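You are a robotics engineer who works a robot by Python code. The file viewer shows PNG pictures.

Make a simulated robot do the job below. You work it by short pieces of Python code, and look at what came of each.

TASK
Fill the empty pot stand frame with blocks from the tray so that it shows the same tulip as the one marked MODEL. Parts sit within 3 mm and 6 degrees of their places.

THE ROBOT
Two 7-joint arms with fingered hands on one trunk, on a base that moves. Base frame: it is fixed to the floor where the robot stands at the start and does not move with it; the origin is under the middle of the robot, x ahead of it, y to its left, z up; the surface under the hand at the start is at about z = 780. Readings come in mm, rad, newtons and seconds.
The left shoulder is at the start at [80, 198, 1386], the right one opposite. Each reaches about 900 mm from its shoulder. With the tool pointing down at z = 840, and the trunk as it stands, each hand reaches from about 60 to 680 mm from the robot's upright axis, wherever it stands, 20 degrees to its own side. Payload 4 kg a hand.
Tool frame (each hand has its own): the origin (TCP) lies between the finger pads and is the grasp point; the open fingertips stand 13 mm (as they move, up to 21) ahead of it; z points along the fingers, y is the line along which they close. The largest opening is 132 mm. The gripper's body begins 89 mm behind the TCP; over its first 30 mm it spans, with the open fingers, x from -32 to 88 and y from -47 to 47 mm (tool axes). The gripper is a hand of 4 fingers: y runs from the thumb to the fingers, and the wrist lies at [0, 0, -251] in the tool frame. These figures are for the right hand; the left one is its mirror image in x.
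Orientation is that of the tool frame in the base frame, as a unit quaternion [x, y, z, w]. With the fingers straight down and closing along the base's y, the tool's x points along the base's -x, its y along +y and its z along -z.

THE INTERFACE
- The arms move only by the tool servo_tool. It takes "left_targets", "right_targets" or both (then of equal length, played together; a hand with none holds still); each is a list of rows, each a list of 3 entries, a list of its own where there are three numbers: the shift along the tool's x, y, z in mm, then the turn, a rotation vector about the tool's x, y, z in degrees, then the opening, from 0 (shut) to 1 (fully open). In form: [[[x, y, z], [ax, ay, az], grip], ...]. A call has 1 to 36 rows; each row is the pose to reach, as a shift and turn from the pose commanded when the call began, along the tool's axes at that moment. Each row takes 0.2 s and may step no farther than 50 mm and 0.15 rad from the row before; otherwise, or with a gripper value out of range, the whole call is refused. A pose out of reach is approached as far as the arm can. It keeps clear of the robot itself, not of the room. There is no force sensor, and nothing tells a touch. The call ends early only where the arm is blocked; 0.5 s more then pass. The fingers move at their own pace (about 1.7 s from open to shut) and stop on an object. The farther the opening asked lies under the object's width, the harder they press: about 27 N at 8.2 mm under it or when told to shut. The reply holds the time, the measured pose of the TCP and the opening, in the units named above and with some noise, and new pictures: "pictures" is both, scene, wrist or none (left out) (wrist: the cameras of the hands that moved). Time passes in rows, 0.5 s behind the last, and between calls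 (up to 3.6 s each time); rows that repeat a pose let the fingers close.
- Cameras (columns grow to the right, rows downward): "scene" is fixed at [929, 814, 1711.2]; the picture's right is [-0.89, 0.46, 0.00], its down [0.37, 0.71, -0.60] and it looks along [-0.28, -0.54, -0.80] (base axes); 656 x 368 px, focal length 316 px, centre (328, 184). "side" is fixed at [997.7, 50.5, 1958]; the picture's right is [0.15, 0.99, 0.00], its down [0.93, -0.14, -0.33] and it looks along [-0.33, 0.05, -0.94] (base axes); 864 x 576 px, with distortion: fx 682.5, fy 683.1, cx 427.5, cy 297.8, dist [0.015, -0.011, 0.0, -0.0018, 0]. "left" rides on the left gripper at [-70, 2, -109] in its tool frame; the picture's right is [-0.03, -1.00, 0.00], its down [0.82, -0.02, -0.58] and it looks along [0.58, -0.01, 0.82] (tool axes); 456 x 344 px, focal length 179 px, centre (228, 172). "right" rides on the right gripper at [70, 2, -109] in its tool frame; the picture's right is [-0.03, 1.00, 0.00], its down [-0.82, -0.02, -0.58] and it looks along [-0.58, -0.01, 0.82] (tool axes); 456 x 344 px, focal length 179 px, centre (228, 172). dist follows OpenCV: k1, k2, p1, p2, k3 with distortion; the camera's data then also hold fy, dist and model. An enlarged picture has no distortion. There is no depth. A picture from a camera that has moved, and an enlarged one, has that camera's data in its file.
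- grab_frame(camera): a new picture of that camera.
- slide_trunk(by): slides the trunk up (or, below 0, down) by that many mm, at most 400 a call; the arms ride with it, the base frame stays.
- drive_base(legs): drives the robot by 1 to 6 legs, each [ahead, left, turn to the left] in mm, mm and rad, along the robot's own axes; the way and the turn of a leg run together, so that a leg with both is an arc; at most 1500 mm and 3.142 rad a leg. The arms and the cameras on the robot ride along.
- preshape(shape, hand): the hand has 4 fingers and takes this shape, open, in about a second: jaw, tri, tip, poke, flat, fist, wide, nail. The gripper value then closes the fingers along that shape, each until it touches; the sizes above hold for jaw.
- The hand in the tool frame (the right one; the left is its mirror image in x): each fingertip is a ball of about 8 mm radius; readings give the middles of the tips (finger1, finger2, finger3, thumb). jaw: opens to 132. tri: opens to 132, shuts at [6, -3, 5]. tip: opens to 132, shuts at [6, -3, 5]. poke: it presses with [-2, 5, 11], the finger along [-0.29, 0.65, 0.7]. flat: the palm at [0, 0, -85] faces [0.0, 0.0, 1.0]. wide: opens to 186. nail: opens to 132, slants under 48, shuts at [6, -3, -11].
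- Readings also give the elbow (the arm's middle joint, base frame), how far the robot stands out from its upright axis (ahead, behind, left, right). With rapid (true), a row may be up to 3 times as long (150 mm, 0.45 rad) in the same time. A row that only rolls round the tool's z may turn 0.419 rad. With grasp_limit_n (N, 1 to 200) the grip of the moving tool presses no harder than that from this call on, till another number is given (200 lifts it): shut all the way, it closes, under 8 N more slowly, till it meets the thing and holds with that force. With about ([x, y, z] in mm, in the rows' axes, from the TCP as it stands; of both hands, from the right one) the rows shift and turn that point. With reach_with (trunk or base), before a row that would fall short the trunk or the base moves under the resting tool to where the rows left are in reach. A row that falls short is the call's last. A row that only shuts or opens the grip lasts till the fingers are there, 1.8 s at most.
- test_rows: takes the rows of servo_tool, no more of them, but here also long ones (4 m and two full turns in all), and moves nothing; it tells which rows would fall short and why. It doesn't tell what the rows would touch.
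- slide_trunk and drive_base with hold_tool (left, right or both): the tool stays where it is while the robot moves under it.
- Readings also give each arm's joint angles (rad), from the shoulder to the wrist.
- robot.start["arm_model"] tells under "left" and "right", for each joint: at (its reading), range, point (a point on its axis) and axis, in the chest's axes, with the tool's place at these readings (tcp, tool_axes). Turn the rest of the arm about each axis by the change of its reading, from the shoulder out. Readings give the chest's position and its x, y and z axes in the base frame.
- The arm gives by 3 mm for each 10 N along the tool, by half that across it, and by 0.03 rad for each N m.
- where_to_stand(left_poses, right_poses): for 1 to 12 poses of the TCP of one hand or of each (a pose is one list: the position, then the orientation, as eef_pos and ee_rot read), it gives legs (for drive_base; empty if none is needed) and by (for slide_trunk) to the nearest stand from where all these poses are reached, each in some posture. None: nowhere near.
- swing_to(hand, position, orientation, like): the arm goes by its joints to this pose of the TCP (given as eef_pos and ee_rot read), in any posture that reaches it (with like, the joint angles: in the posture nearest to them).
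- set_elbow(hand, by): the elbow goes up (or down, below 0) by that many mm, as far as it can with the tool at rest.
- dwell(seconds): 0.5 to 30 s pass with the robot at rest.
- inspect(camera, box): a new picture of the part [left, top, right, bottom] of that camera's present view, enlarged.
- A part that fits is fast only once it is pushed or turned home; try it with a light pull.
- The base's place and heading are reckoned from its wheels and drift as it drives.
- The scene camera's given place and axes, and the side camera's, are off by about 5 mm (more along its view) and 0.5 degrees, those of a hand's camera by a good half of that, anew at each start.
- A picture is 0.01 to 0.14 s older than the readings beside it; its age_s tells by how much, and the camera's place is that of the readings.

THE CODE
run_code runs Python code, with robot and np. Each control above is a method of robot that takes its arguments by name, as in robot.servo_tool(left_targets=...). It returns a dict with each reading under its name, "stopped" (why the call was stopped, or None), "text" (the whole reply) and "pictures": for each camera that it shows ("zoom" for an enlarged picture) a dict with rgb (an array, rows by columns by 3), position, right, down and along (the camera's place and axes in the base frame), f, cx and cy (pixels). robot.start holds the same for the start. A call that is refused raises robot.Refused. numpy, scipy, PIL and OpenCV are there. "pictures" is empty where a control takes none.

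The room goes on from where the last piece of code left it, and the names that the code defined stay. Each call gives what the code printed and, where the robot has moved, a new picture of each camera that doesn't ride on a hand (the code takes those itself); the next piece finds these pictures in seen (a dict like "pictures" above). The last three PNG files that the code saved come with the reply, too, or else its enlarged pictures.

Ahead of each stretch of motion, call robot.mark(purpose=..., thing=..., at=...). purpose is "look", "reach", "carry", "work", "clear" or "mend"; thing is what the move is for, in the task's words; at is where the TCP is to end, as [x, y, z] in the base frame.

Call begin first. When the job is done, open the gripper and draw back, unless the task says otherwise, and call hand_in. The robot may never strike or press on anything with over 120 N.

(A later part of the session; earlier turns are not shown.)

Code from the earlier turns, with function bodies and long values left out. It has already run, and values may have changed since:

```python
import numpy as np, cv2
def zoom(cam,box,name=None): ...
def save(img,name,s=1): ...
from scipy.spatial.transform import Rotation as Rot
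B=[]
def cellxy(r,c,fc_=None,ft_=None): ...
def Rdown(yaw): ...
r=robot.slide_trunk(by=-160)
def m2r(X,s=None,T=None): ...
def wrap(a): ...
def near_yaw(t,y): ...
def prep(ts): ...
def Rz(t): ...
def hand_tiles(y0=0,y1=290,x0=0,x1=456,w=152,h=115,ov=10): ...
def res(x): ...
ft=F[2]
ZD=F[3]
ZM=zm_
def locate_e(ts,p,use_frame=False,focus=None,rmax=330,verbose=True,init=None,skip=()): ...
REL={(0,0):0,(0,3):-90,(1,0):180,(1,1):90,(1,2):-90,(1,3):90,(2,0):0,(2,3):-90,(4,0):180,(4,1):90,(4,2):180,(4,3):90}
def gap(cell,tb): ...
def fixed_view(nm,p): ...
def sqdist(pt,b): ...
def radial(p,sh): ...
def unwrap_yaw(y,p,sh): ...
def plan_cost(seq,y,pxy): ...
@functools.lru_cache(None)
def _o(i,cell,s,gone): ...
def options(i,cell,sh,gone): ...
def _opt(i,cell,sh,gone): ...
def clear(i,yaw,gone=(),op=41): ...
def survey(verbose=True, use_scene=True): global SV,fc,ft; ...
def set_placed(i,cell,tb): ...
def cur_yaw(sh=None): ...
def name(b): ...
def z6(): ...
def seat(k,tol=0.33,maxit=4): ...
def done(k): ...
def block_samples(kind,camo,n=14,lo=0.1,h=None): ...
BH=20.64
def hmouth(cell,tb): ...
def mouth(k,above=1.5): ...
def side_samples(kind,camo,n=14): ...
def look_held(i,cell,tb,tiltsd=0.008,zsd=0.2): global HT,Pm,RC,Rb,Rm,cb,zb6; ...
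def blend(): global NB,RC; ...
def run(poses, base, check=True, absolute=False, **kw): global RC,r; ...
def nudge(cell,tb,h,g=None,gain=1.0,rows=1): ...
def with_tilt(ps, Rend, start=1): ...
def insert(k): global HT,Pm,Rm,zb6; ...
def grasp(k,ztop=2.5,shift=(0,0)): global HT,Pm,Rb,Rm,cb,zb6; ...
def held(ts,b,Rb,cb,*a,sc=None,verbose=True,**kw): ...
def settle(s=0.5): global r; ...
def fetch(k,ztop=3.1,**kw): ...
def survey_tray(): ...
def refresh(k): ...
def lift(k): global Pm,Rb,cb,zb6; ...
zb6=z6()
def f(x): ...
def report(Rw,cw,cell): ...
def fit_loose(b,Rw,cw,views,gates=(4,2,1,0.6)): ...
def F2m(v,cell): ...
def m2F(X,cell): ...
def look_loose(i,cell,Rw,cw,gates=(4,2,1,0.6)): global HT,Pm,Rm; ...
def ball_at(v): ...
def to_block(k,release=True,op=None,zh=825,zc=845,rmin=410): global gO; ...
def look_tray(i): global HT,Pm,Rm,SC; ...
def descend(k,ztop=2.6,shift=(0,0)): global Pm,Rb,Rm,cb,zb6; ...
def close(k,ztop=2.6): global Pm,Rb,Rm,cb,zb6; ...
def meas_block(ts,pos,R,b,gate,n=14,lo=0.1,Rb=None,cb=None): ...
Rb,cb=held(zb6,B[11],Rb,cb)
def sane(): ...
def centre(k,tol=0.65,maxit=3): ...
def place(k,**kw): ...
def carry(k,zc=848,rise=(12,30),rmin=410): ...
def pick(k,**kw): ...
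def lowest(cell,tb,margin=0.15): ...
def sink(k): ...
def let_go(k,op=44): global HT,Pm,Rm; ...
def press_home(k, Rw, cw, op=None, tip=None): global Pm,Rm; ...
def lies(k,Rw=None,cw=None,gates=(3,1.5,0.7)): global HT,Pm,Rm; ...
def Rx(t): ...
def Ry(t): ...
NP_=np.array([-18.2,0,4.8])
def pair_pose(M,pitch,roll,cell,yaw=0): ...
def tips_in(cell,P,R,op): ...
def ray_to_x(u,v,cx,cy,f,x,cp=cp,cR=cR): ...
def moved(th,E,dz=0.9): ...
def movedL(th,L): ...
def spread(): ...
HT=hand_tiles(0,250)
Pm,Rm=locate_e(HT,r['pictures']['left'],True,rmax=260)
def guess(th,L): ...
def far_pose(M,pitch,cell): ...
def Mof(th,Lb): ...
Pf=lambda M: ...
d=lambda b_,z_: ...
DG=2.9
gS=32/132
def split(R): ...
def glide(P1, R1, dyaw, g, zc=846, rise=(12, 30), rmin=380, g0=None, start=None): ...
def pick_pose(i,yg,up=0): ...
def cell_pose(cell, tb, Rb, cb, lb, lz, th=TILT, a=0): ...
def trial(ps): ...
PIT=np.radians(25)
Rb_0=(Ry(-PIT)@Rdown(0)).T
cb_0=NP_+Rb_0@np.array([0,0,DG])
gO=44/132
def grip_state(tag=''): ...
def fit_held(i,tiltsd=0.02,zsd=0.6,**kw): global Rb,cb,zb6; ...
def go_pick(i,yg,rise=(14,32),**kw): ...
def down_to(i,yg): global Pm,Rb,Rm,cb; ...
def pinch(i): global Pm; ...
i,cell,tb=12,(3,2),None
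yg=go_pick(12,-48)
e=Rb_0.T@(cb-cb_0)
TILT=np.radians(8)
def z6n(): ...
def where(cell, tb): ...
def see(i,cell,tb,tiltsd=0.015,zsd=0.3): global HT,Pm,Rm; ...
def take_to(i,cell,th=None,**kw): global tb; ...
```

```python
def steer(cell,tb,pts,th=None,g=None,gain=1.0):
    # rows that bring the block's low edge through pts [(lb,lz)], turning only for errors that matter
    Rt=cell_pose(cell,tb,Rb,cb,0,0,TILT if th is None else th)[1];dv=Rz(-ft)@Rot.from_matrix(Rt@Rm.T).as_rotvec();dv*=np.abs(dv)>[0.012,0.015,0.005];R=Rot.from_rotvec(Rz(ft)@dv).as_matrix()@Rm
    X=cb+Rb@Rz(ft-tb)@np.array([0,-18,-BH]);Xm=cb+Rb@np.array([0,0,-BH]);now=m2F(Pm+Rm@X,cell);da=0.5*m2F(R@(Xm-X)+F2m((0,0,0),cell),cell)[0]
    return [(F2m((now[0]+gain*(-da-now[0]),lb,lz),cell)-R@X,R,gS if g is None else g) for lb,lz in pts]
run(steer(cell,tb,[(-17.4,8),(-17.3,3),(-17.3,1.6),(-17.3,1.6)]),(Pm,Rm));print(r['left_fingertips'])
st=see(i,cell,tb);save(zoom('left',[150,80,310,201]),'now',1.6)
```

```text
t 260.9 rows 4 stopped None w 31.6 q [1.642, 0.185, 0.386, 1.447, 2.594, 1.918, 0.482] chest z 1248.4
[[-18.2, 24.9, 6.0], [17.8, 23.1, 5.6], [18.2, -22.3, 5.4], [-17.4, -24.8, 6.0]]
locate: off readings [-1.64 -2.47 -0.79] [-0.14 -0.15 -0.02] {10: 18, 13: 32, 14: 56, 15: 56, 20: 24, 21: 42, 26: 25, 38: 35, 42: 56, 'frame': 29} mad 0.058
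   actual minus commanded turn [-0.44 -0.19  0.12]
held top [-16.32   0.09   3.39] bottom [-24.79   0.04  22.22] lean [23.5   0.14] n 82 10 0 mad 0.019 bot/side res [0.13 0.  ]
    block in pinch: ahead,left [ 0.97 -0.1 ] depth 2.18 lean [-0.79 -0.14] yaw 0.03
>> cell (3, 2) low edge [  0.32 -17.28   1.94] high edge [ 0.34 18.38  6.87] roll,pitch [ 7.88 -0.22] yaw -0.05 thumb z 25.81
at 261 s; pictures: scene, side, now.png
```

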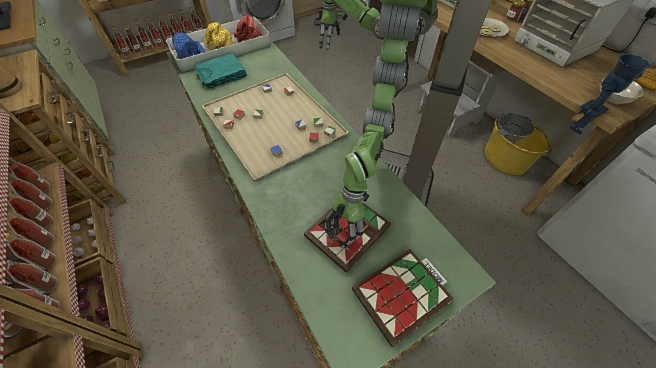

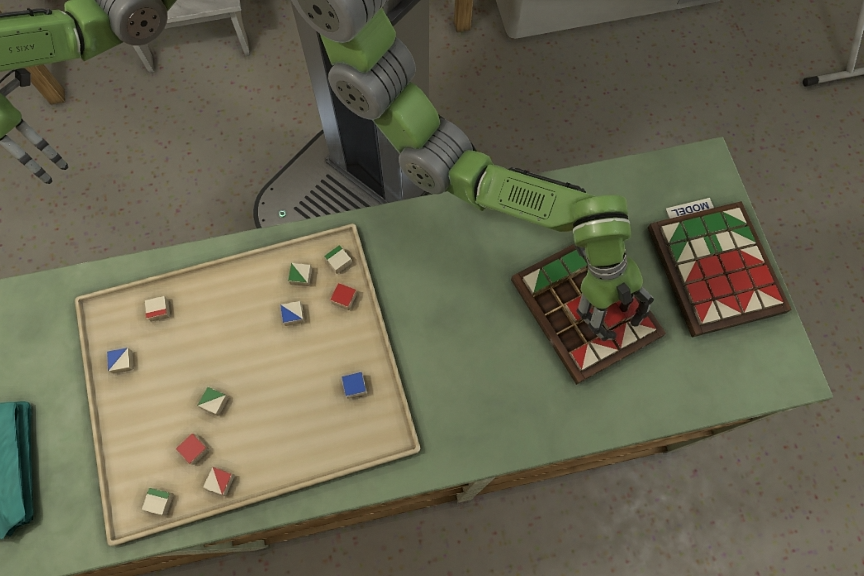

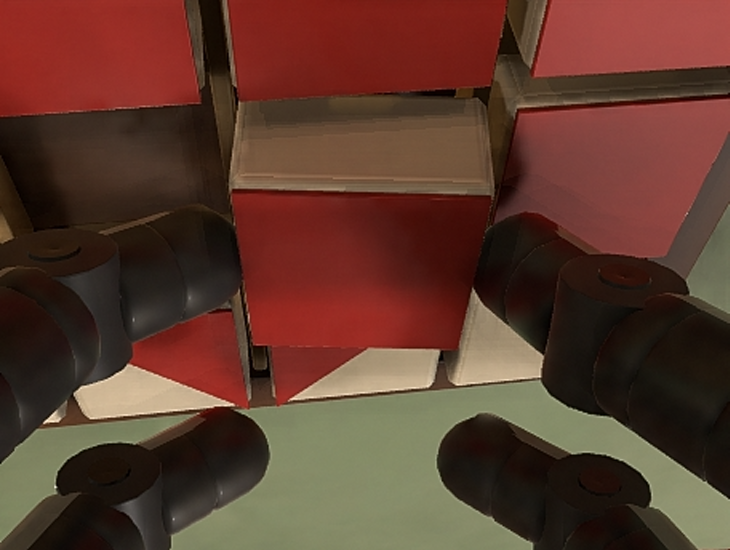

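```python
run(steer(cell,tb,[(-17.5,-1.5),(-17.9,-4.0),(-17.95,-4.4)],gain=0.8),(Pm,Rm));print(r['left_fingertips'])
st=see(i,cell,tb);save(zoom('left',[150,80,310,201]),'now',1.6)
```

```text
t 261.9 rows 3 stopped None w 32.1 q [1.641, 0.182, 0.377, 1.447, 2.601, 1.901, 0.49] chest z 1248.4
[[-17.9, 24.4, 5.5], [17.8, 23.1, 5.6], [18.2, -22.3, 5.4], [-17.4, -24.8, 6.0]]
locate: off readings [ 0.68 -2.21 -0.91] [-0.14 -0.27  0.05] {10: 24, 13: 32, 14: 56, 15: 56, 20: 28, 21: 42, 26: 23, 38: 32, 42: 56, 'frame': 26} mad 0.053
   actual minus commanded turn [-0.32 -0.15  0.08]
held top [-15.06  -0.4    3.31] bottom [-23.96  -0.07  21.93] lean [24.71 -0.92] n 76 0 0 mad 0.02 bot/side res [0 0]
    block in pinch: ahead,left [2.08 0.4 ] depth 2.79 lean [0.55 0.92] yaw 0.65
>> cell (3, 2) low edge [  0.44 -18.04  -1.95] high edge [ 0.07 17.69  2.39] roll,pitch [6.91 1.11] yaw 0.65 thumb z 21.04
at 262 s; pictures: scene, side, now.png
```

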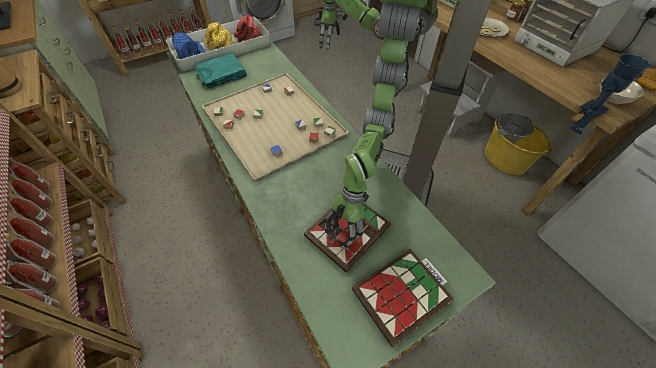

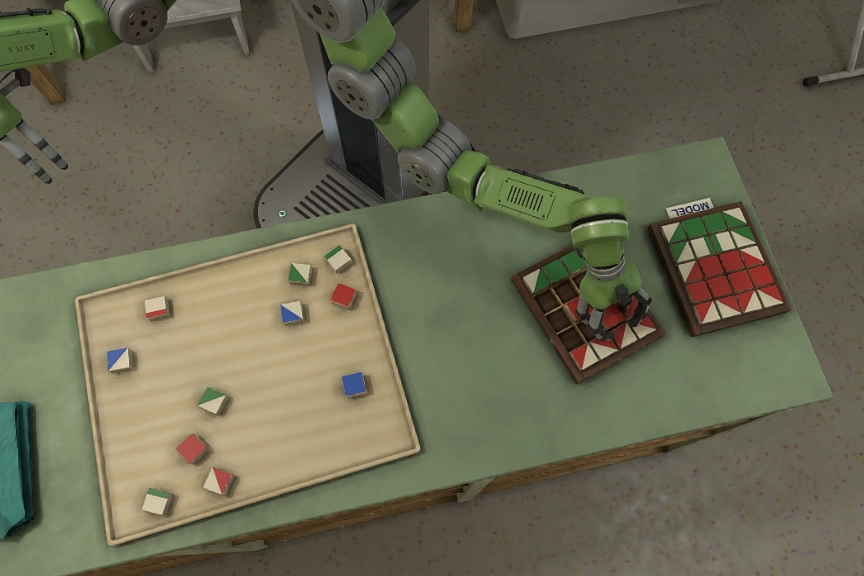

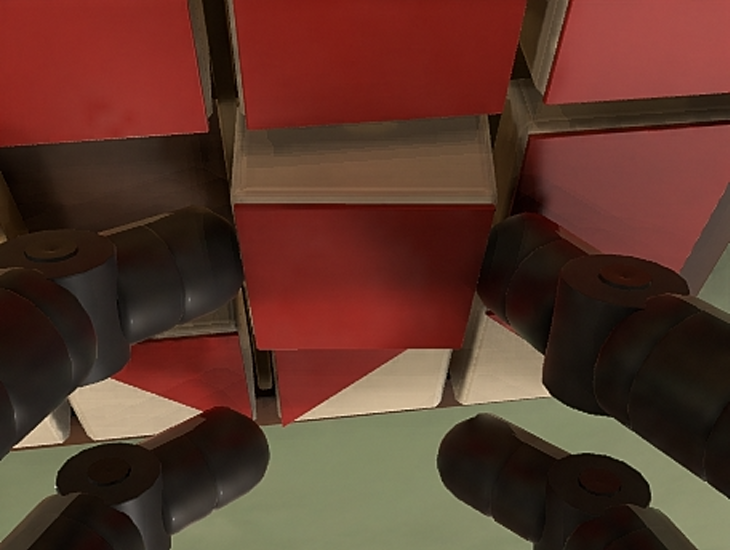

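```python
for it in range(2): fit_held(i,0.15,2.0,gates=(4,2,0.8))
st=where(cell,tb)
Rw,cw=look_loose(i,cell,Rm@Rb,Pm+Rm@cb,(3,1.5,0.7))
```

```text
held top [-15.56  -0.44   2.89] bottom [-24.96   0.03  21.26] lean [26.09 -1.3 ] n 74 0 0 mad 0.011 bot/side res [0 0]
    block in pinch: ahead,left [1.45 0.43] depth 2.95 lean [2.09 1.3 ] yaw 0.44
held top [-15.56  -0.43   2.9 ] bottom [-24.96   0.03  21.27] lean [26.08 -1.29] n 75 0 0 mad 0.011 bot/side res [0 0]
    block in pinch: ahead,left [1.45 0.43] depth 2.95 lean [2.09 1.29] yaw 0.45
>> cell (3, 2) low edge [ -0.8  -18.18  -1.67] high edge [-1.05 17.58  2.44] roll,pitch [6.54 2.66] yaw 0.55 thumb z 21.04
locate: off readings [ 0.68 -2.21 -0.89] [-0.14 -0.28  0.05] {10: 24, 13: 32, 14: 56, 15: 56, 20: 29, 21: 42, 26: 23, 38: 32, 42: 56, 'frame': 25} mad 0.055
[79, 57, 50] mad 0.07122703996813495
turn in frame axes [6.15 2.93 0.58]
top [-18.44  15.1   23.39]
top [17.51 15.56 21.58]
top [-18.17 -20.69  19.53]
top [ 17.78 -20.23  17.71]
bottom [-19.47  17.24   3.54]
bottom [16.48 17.7   1.72]
bottom [-19.2  -18.55  -0.33]
bottom [ 16.75 -18.09  -2.14]
tips [array([ -0.93, -26.77,  14.09]), array([ 31.61, -27.54,  28.8 ]), array([31.97, 17.39, 35.33]), array([-0.19, 22.  , 20.54])]
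at 262 s; pictures: fit.png, sv.png, cv.png
```

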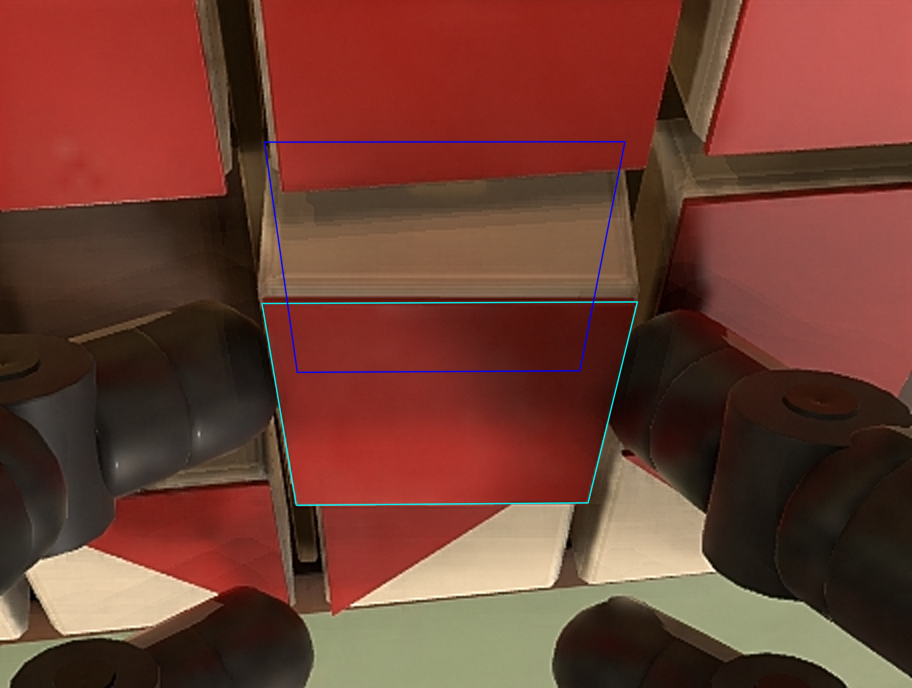

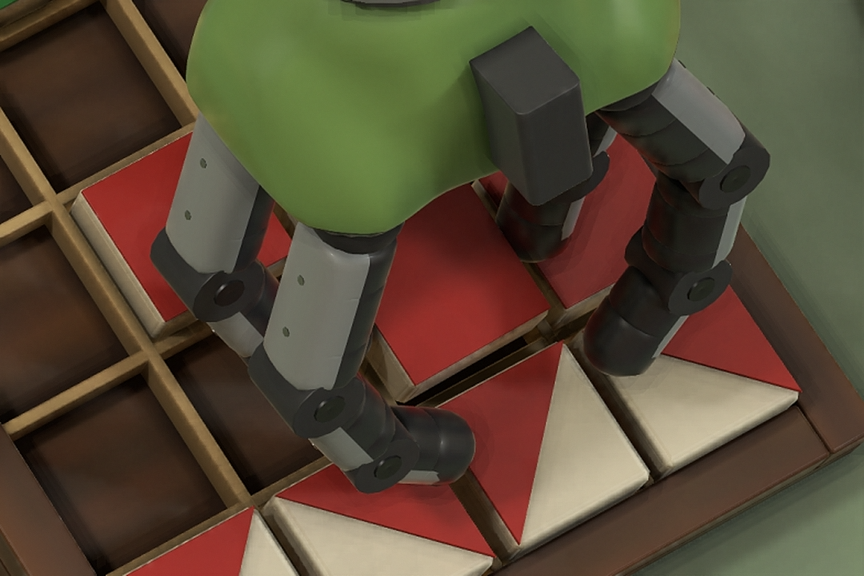

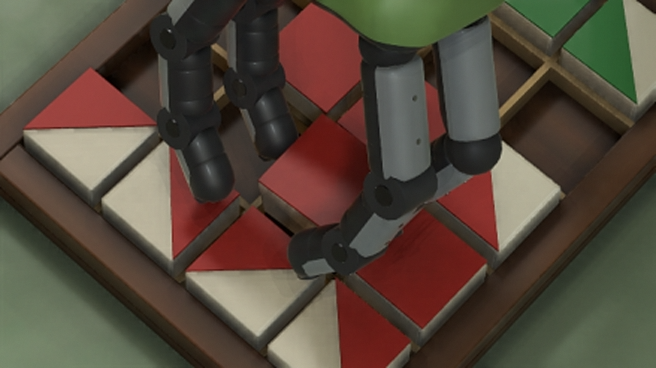

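```python
d=lambda a_,b_,z_:Pm+Rz(ft)@np.array([a_,b_,z_])
run([(d(0.5,0.1,1.6),Rm,gS),(d(1.4,0.1,1.4),Rm,gS),(d(1.4,0.1,0),Rm,gS),(d(1.4,0.1,0),Rm,gS)],(Pm,Rm));print(r['left_fingertips'])
def see3(i,cell,gates=(3,1.5,0.7)):
    global Rb,cb,Rw,cw
    Rw,cw=look_loose(i,cell,Rm@Rb,Pm+Rm@cb+(0 if PEXP is None else PEXP-Pm),gates);Rb,cb=Rm.T@Rw,Rm.T@(cw-Pm);grip_state();return where(cell,tb)
Rb,cb=Rm.T@Rw,Rm.T@(cw-Pm);PEXP=d(1.4,0.1,0);st=see3(i,cell)
```

```text
t 262.8 rows 4 stopped None w 32.0 q [1.639, 0.187, 0.375, 1.442, 2.599, 1.899, 0.49] chest z 1248.4
[[-17.9, 24.4, 5.5], [17.8, 23.1, 5.6], [18.2, -22.3, 5.4], [-17.4, -24.8, 6.0]]
locate: off readings [-0.19 -2.77 -1.53] [-0.19 -0.27 -0.01] {10: 25, 13: 32, 14: 56, 15: 56, 20: 28, 21: 42, 26: 22, 38: 34, 42: 56, 'frame': 26} mad 0.052
[76, 58, 60] mad 0.060702293131462616
turn in frame axes [7.02 7.12 0.71]
top [-16.76  14.71  24.48]
top [18.96 15.43 20.05]
top [-16.59 -21.02  20.06]
top [ 19.13 -20.3   15.64]
bottom [-19.25  17.13   4.78]
bottom [16.47 17.85  0.36]
bottom [-19.08 -18.6    0.37]
bottom [ 16.64 -17.88  -4.06]
tips [array([  0.4 , -26.69,  13.92]), array([ 32.96, -27.51,  28.58]), array([33.37, 17.4 , 35.2 ]), array([ 1.19, 22.07, 20.47])]
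    block in pinch: ahead,left [1.32 0.12] depth 2.87 lean [6.49 0.94] yaw 0.37
>> cell (3, 2) low edge [ -1.22 -18.24  -1.88] high edge [-1.4  17.49  2.53] roll,pitch [6.97 7.16] yaw 0.72 thumb z 20.98
at 263 s; pictures: scene, side, fit.png, sv.png, cv.png
```

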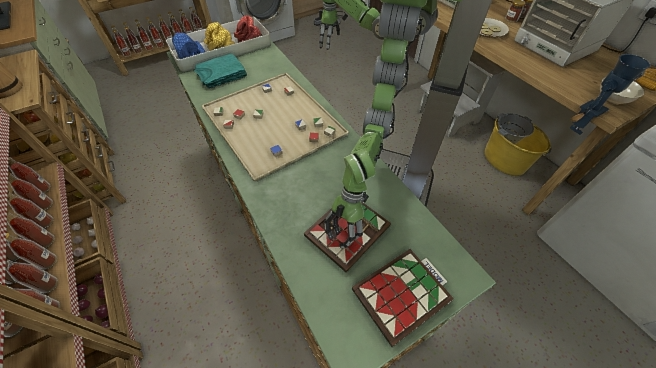

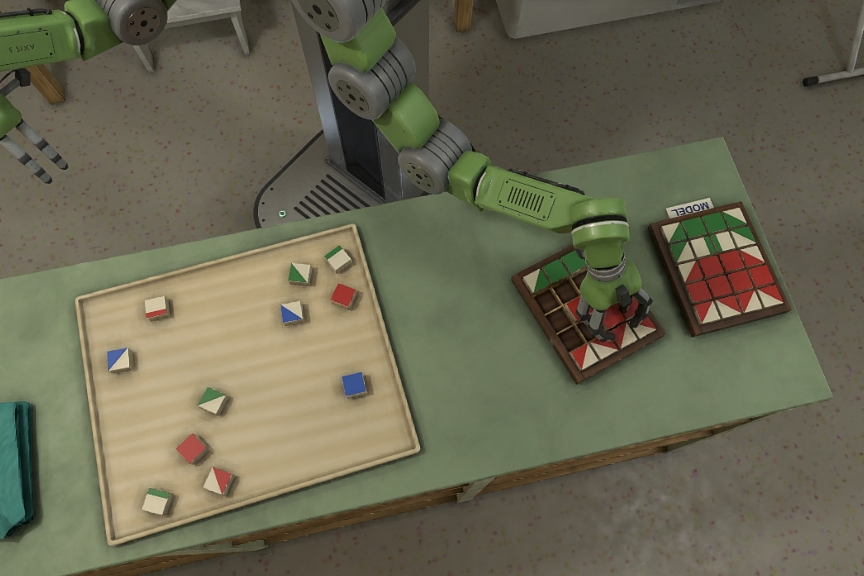

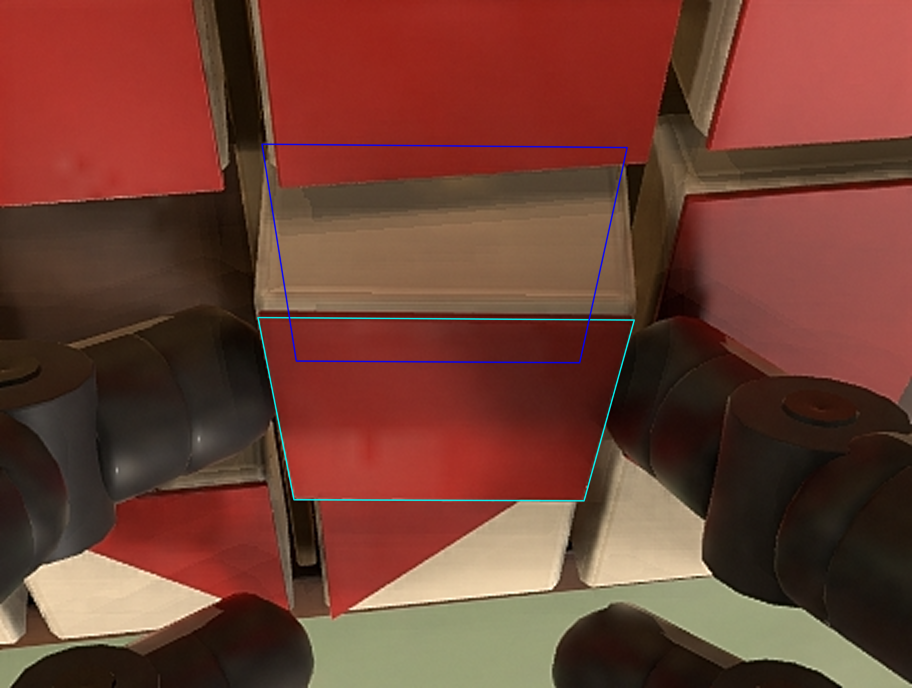

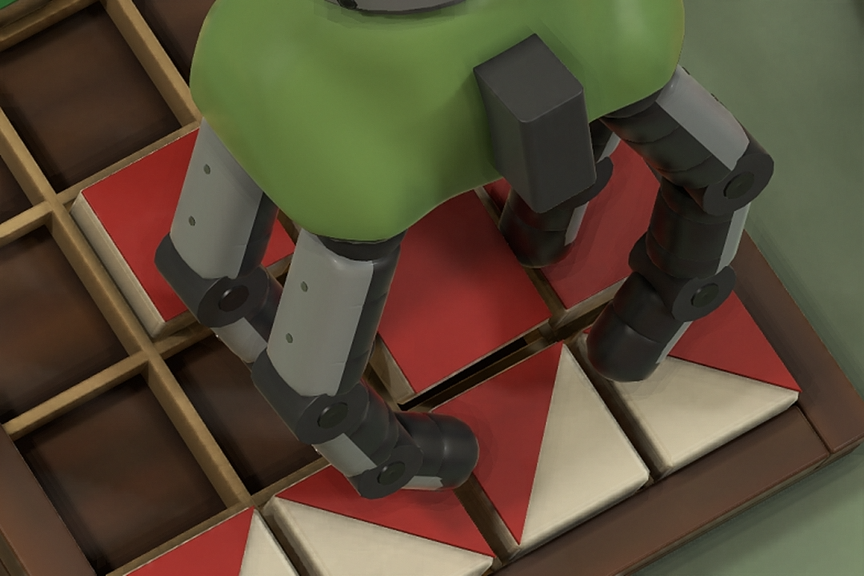

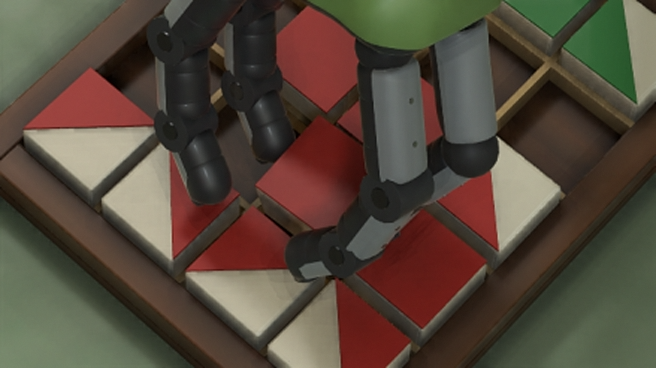

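```python
run([(d(0,0.45,2.6),Rm,gS),(d(0.3,0.6,2.8),Rm,gS),(d(1.5,0.6,2.8),Rm,gS),(d(1.5,0.6,2.8),Rm,gS)],(Pm,Rm));print(r['left_fingertips'])
PEXP=d(1.5,0.6,2);st=see3(i,cell)
```

```text
t 263.8 rows 4 stopped None w 31.9 q [1.639, 0.192, 0.377, 1.438, 2.597, 1.902, 0.489] chest z 1248.4
[[-17.9, 24.4, 5.5], [17.8, 23.1, 5.6], [18.2, -22.3, 5.4], [-17.4, -24.8, 6.0]]
locate: off readings [-0.44 -2.98 -0.55] [-0.12 -0.29 -0.13] {10: 21, 13: 31, 14: 56, 15: 56, 20: 27, 21: 42, 26: 23, 38: 34, 42: 56, 'frame': 30} mad 0.056
[79, 58, 60] mad 0.06335098766706423
turn in frame axes [6.83 4.11 0.93]
top [-16.3   15.1   24.98]
top [19.6  15.84 22.44]
top [-15.87 -20.64  20.68]
top [ 20.03 -19.9   18.15]
bottom [-17.75  17.47   5.18]
bottom [18.15 18.2   2.64]
bottom [-17.32 -18.27   0.88]
bottom [ 18.58 -17.54  -1.66]
tips [array([  1.22, -26.03,  15.54]), array([ 33.79, -26.82,  30.2 ]), array([34.16, 18.11, 36.77]), array([ 1.99, 22.74, 22.04])]
    block in pinch: ahead,left [ 1.17 -0.15] depth 2.83 lean [3.51 1.08] yaw 0.76
>> cell (3, 2) low edge [  0.62 -17.9   -0.43] high edge [ 0.2  17.84  3.87] roll,pitch [6.8  4.17] yaw 0.93 thumb z 22.55
at 264 s; pictures: scene, side, fit.png, sv.png, cv.png
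```

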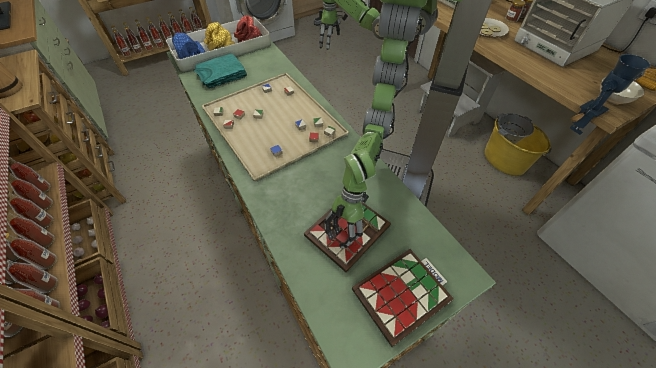

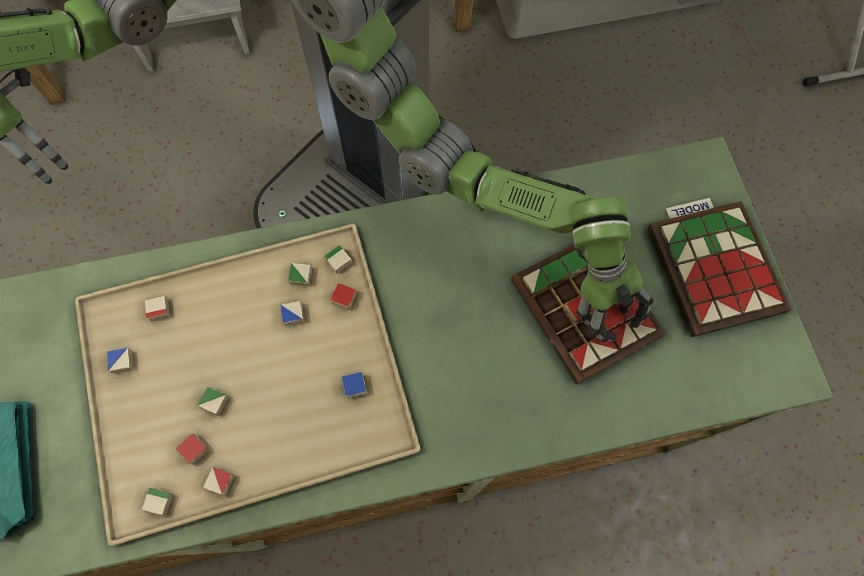

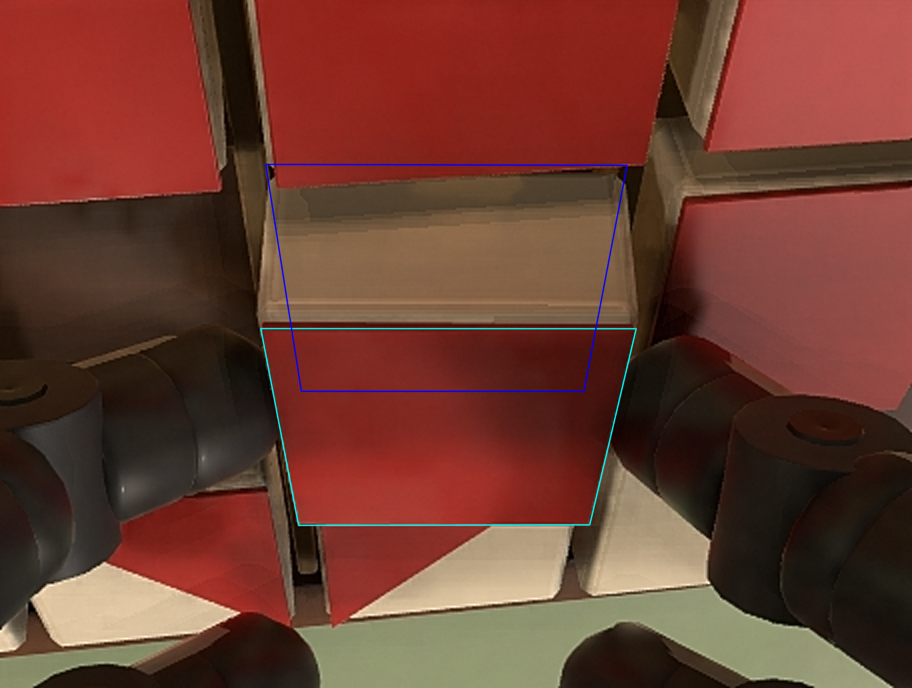

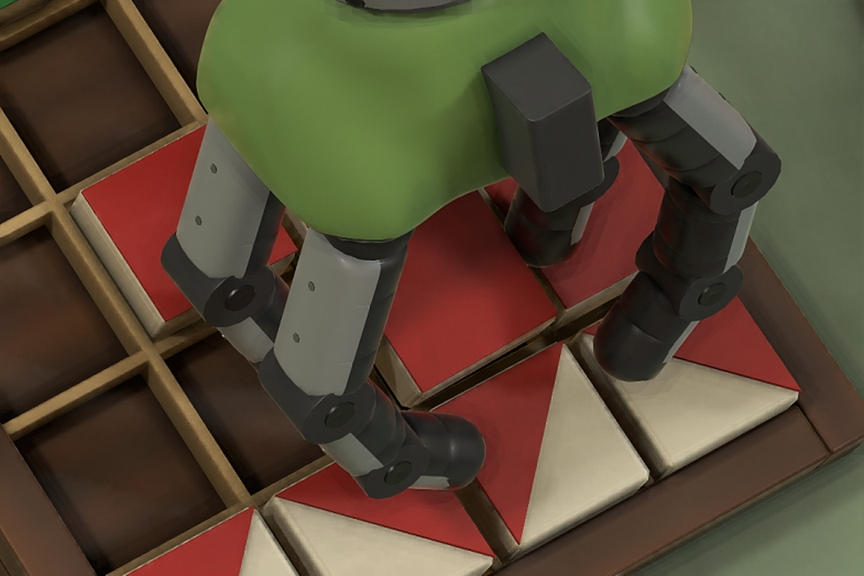

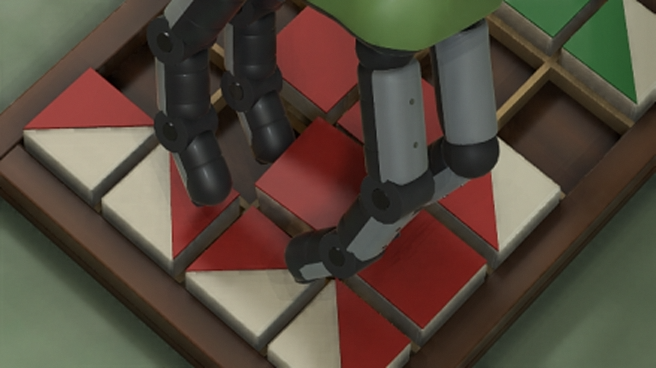

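```python
Mw=Pm+Rm@NP_;R_=Rz(np.radians(-0.6))@Rm;G=Mw+Rz(ft)@np.array([-0.15,0,-1.6])-R_@NP_
run([(G,R_,gS),(G,R_,gS)],(Pm,Rm));PEXP=G;st=see3(i,cell)
```

```text
t 264.6 rows 2 stopped None w 31.9 q [1.641, 0.194, 0.375, 1.433, 2.602, 1.899, 0.48] chest z 1248.4
locate: off readings [ 0.12 -3.26 -0.95] [-0.1  -0.24 -0.06] {10: 24, 13: 30, 14: 56, 15: 56, 20: 27, 21: 42, 26: 21, 38: 35, 42: 56, 'frame': 29} mad 0.058
[78, 58, 60] mad 0.0596107649091924
turn in frame axes [6.87 6.59 0.42]
top [-15.23  15.81  24.35]
top [20.53 16.32 20.24]
top [-15.22 -19.93  20.04]
top [ 20.54 -19.42  15.93]
bottom [-17.53  18.19   4.63]
bottom [18.23 18.7   0.52]
bottom [-17.52 -17.55   0.31]
bottom [ 18.24 -17.04  -3.79]
tips [array([  1.75, -25.43,  14.13]), array([ 34.34, -26.5 ,  28.74]), array([35.11, 18.42, 35.32]), array([ 2.95, 23.33, 20.65])]
    block in pinch: ahead,left [ 1.24 -0.16] depth 2.8 lean [5.9  1.09] yaw 0.58
>> cell (3, 2) low edge [  0.36 -17.29  -1.78] high edge [ 0.34 18.45  2.53] roll,pitch [6.84 6.62] yaw 0.42 thumb z 21.16
at 265 s; pictures: scene, side, fit.png, sv.png, cv.png
```

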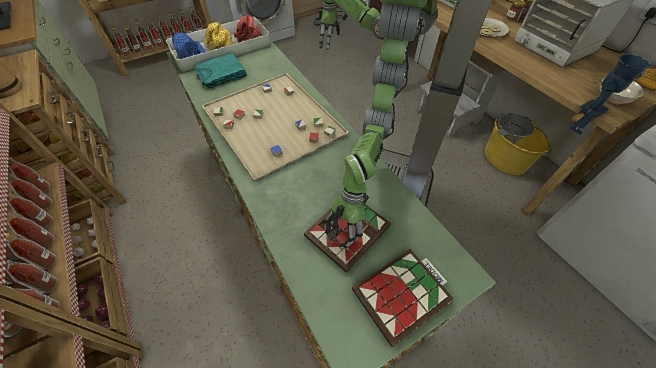

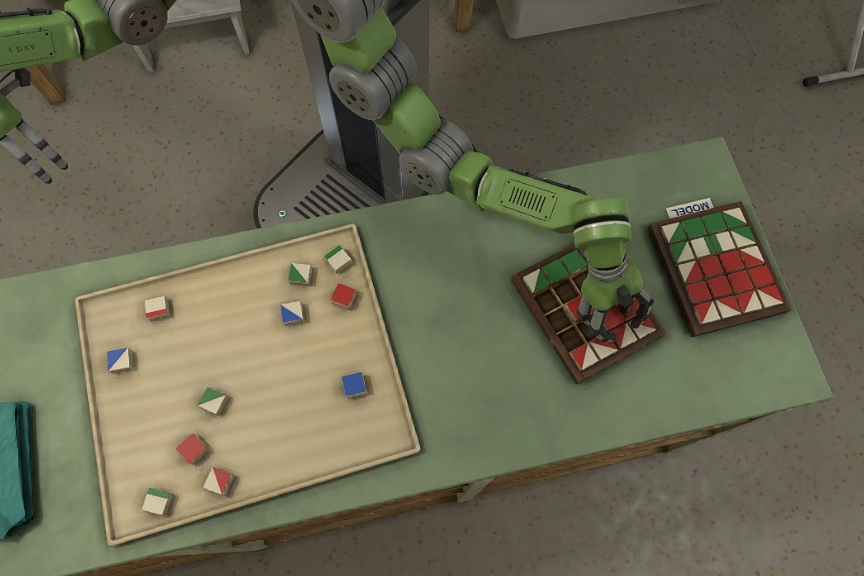

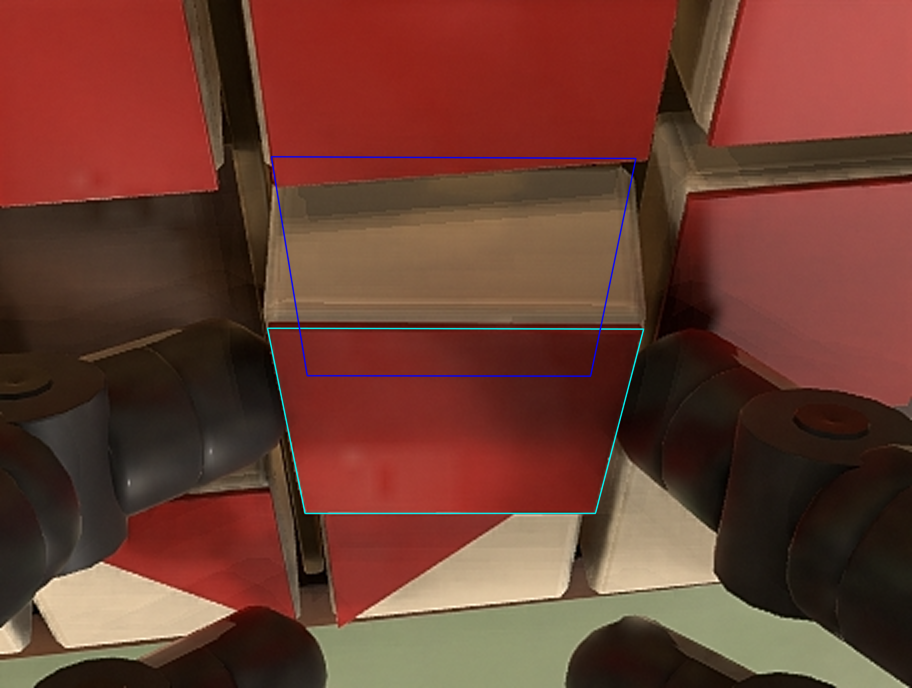

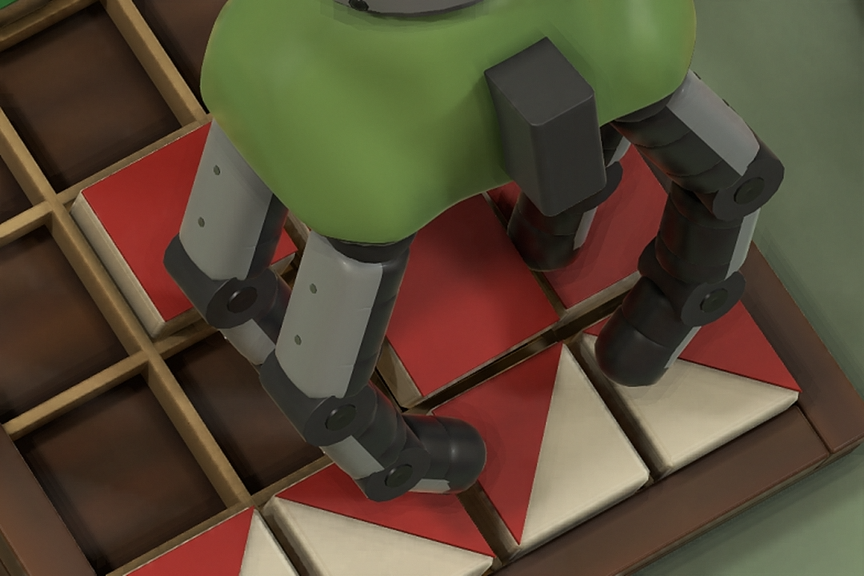

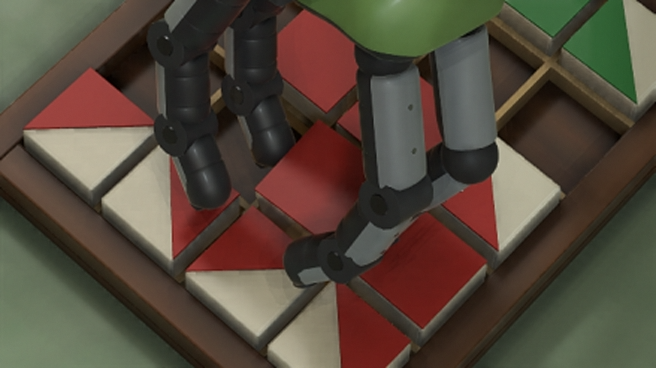

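```python
G=d(-0.1,-0.85,0.1);run([(G,Rm,gS),(G,Rm,gS)],(Pm,Rm));PEXP=G;st=see3(i,cell)
```

```text
t 265.1 rows 2 stopped None w 31.9 q [1.639, 0.192, 0.375, 1.436, 2.602, 1.899, 0.482] chest z 1248.4
locate: off readings [-1.06 -1.94 -1.1 ] [-0.13 -0.24  0.09] {10: 24, 13: 31, 14: 56, 15: 56, 20: 28, 21: 42, 26: 21, 38: 35, 42: 56, 'frame': 28} mad 0.055
[79, 58, 60] mad 0.049512070360017334
turn in frame axes [7.13 5.83 0.56]
top [-15.59  15.27  24.12]
top [20.22 15.85 20.49]
top [-15.46 -20.45  19.64]
top [ 20.35 -19.87  16.02]
bottom [-17.63  17.74   4.38]
bottom [18.18 18.32  0.75]
bottom [-17.5  -17.98  -0.1 ]
bottom [ 18.31 -17.4   -3.73]
tips [array([  1.44, -25.93,  14.12]), array([ 34.02, -27.01,  28.73]), array([34.79, 17.91, 35.33]), array([ 2.63, 22.83, 20.65])]
    block in pinch: ahead,left [ 1.27 -0.16] depth 2.73 lean [5.18 0.85] yaw 0.78
>> cell (3, 2) low edge [  0.4  -17.68  -1.95] high edge [ 0.27 18.04  2.53] roll,pitch [7.1  5.87] yaw 0.56 thumb z 21.16
at 265 s; pictures: scene, side, fit.png, sv.png, cv.png
```

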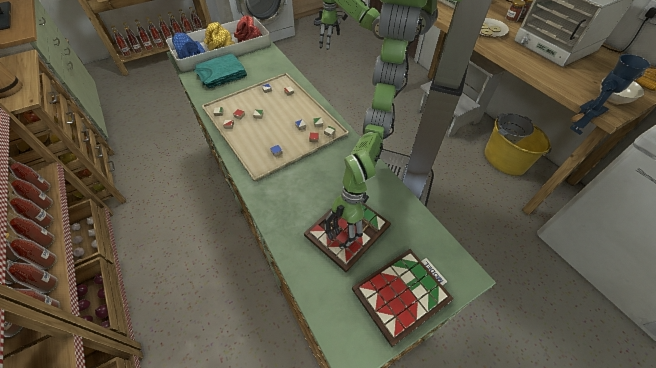

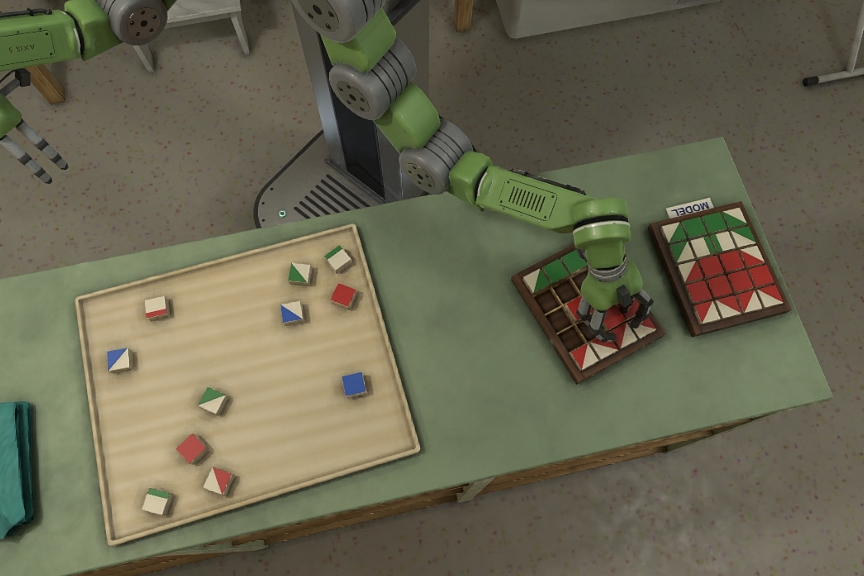

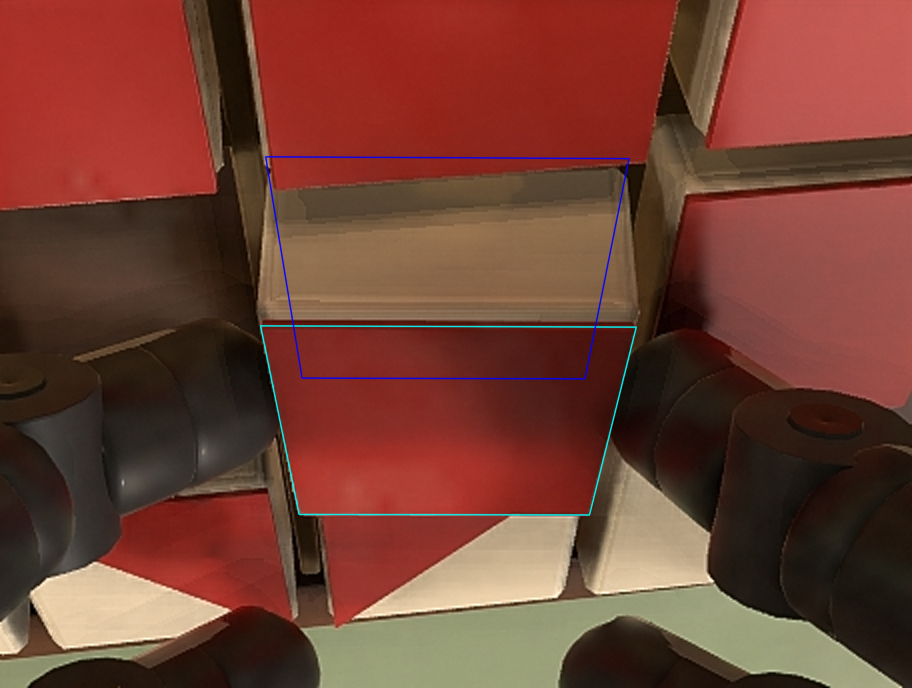

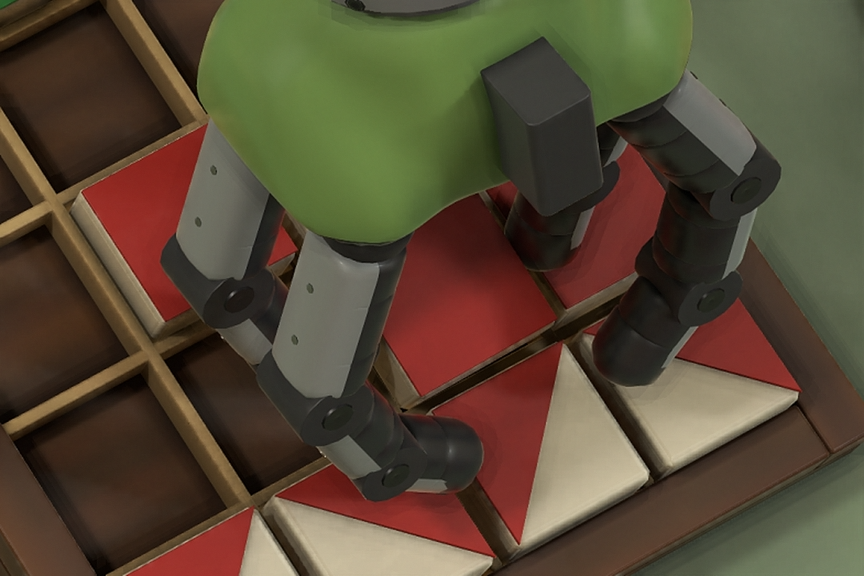

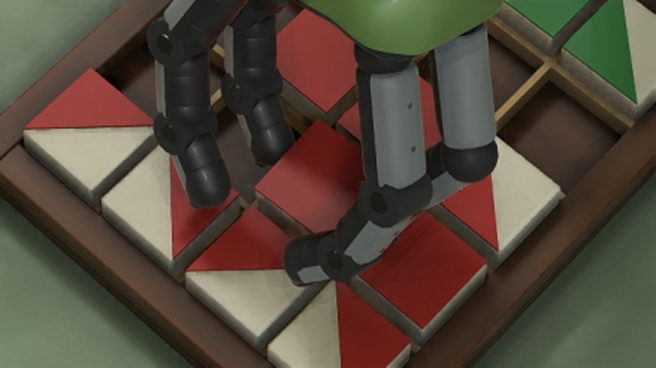

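```python
def drop(i,cell,tb,shift=(0,0,0)):
    global Pm,Rm,HT
    G=Pm+Rz(ft)@np.array(shift,float);ps=([(G,Rm,gS)]*2 if np.linalg.norm(shift)>0 else [])
    if ps: run(ps,(Pm,Rm));Pm=G
    robot.mark(purpose='clear',thing='block set in the pot stand frame',at=[float(a) for a in m2r(Pm+[0,0,30])])
    run([(Pm,Rm,gO)],(Pm,Rm))
    Rw,cw=look_loose(i,cell,Rz(tb),np.r_[cellxy(*cell),ZM],(3,1.5,0.7));d_=m2F(cw,cell)-[0,0,ZM-ZD];tl=np.degrees(Rz(-ft)@Rw[:,2])[:2];ok=abs(d_[2])<1.2 and np.abs(tl).max()<2.5 and np.abs(d_[:2]).max()<1.5
    print('lies at',d_,'lean',tl,ok)
    if ok: set_placed(i,cell,tb);B[i]['c']=cw[:2].copy();B[i]['t']=split(Rw)[1]
    return ok,Rw,cw
ok,Rw,cw=drop(i,cell,tb,(0,-0.45,0))
```

```text
t 265.6 rows 2 stopped None w 31.9 q [1.637, 0.192, 0.375, 1.436, 2.601, 1.899, 0.483] chest z 1248.4
t 267.0 rows 1 stopped None w 43.9 q [1.637, 0.192, 0.375, 1.436, 2.601, 1.899, 0.483] chest z 1248.4
locate: off readings [-0.75 -1.74 -1.35] [-0.13 -0.21  0.11] {10: 42, 13: 39, 14: 56, 15: 56, 19: 6, 20: 35, 21: 42, 26: 19, 38: 35, 42: 56, 'frame': 28} mad 0.054
[96, 59, 55] mad 0.05942624593257302
turn in frame axes [-0.42 -0.06  0.08]
top [-18.45  18.28  10.32]
top [17.55 18.33 10.36]
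top [-18.4  -17.71  10.58]
top [ 17.6  -17.67  10.62]
bottom [-18.43  18.14  -9.68]
bottom [17.57 18.19 -9.64]
bottom [-18.38 -17.86  -9.42]
bottom [ 17.62 -17.81  -9.38]
tips [array([  1.55, -32.68,  13.09]), array([ 34.47, -35.21,  28.66]), array([34.31, 23.45, 36.66]), array([ 2.45, 25.96, 21.91])]
lies at [-0.43  0.31 -0.04] lean [-0.06  0.42] True
at 267 s; pictures: scene, side, fit.png, sv.png, cv.png
```

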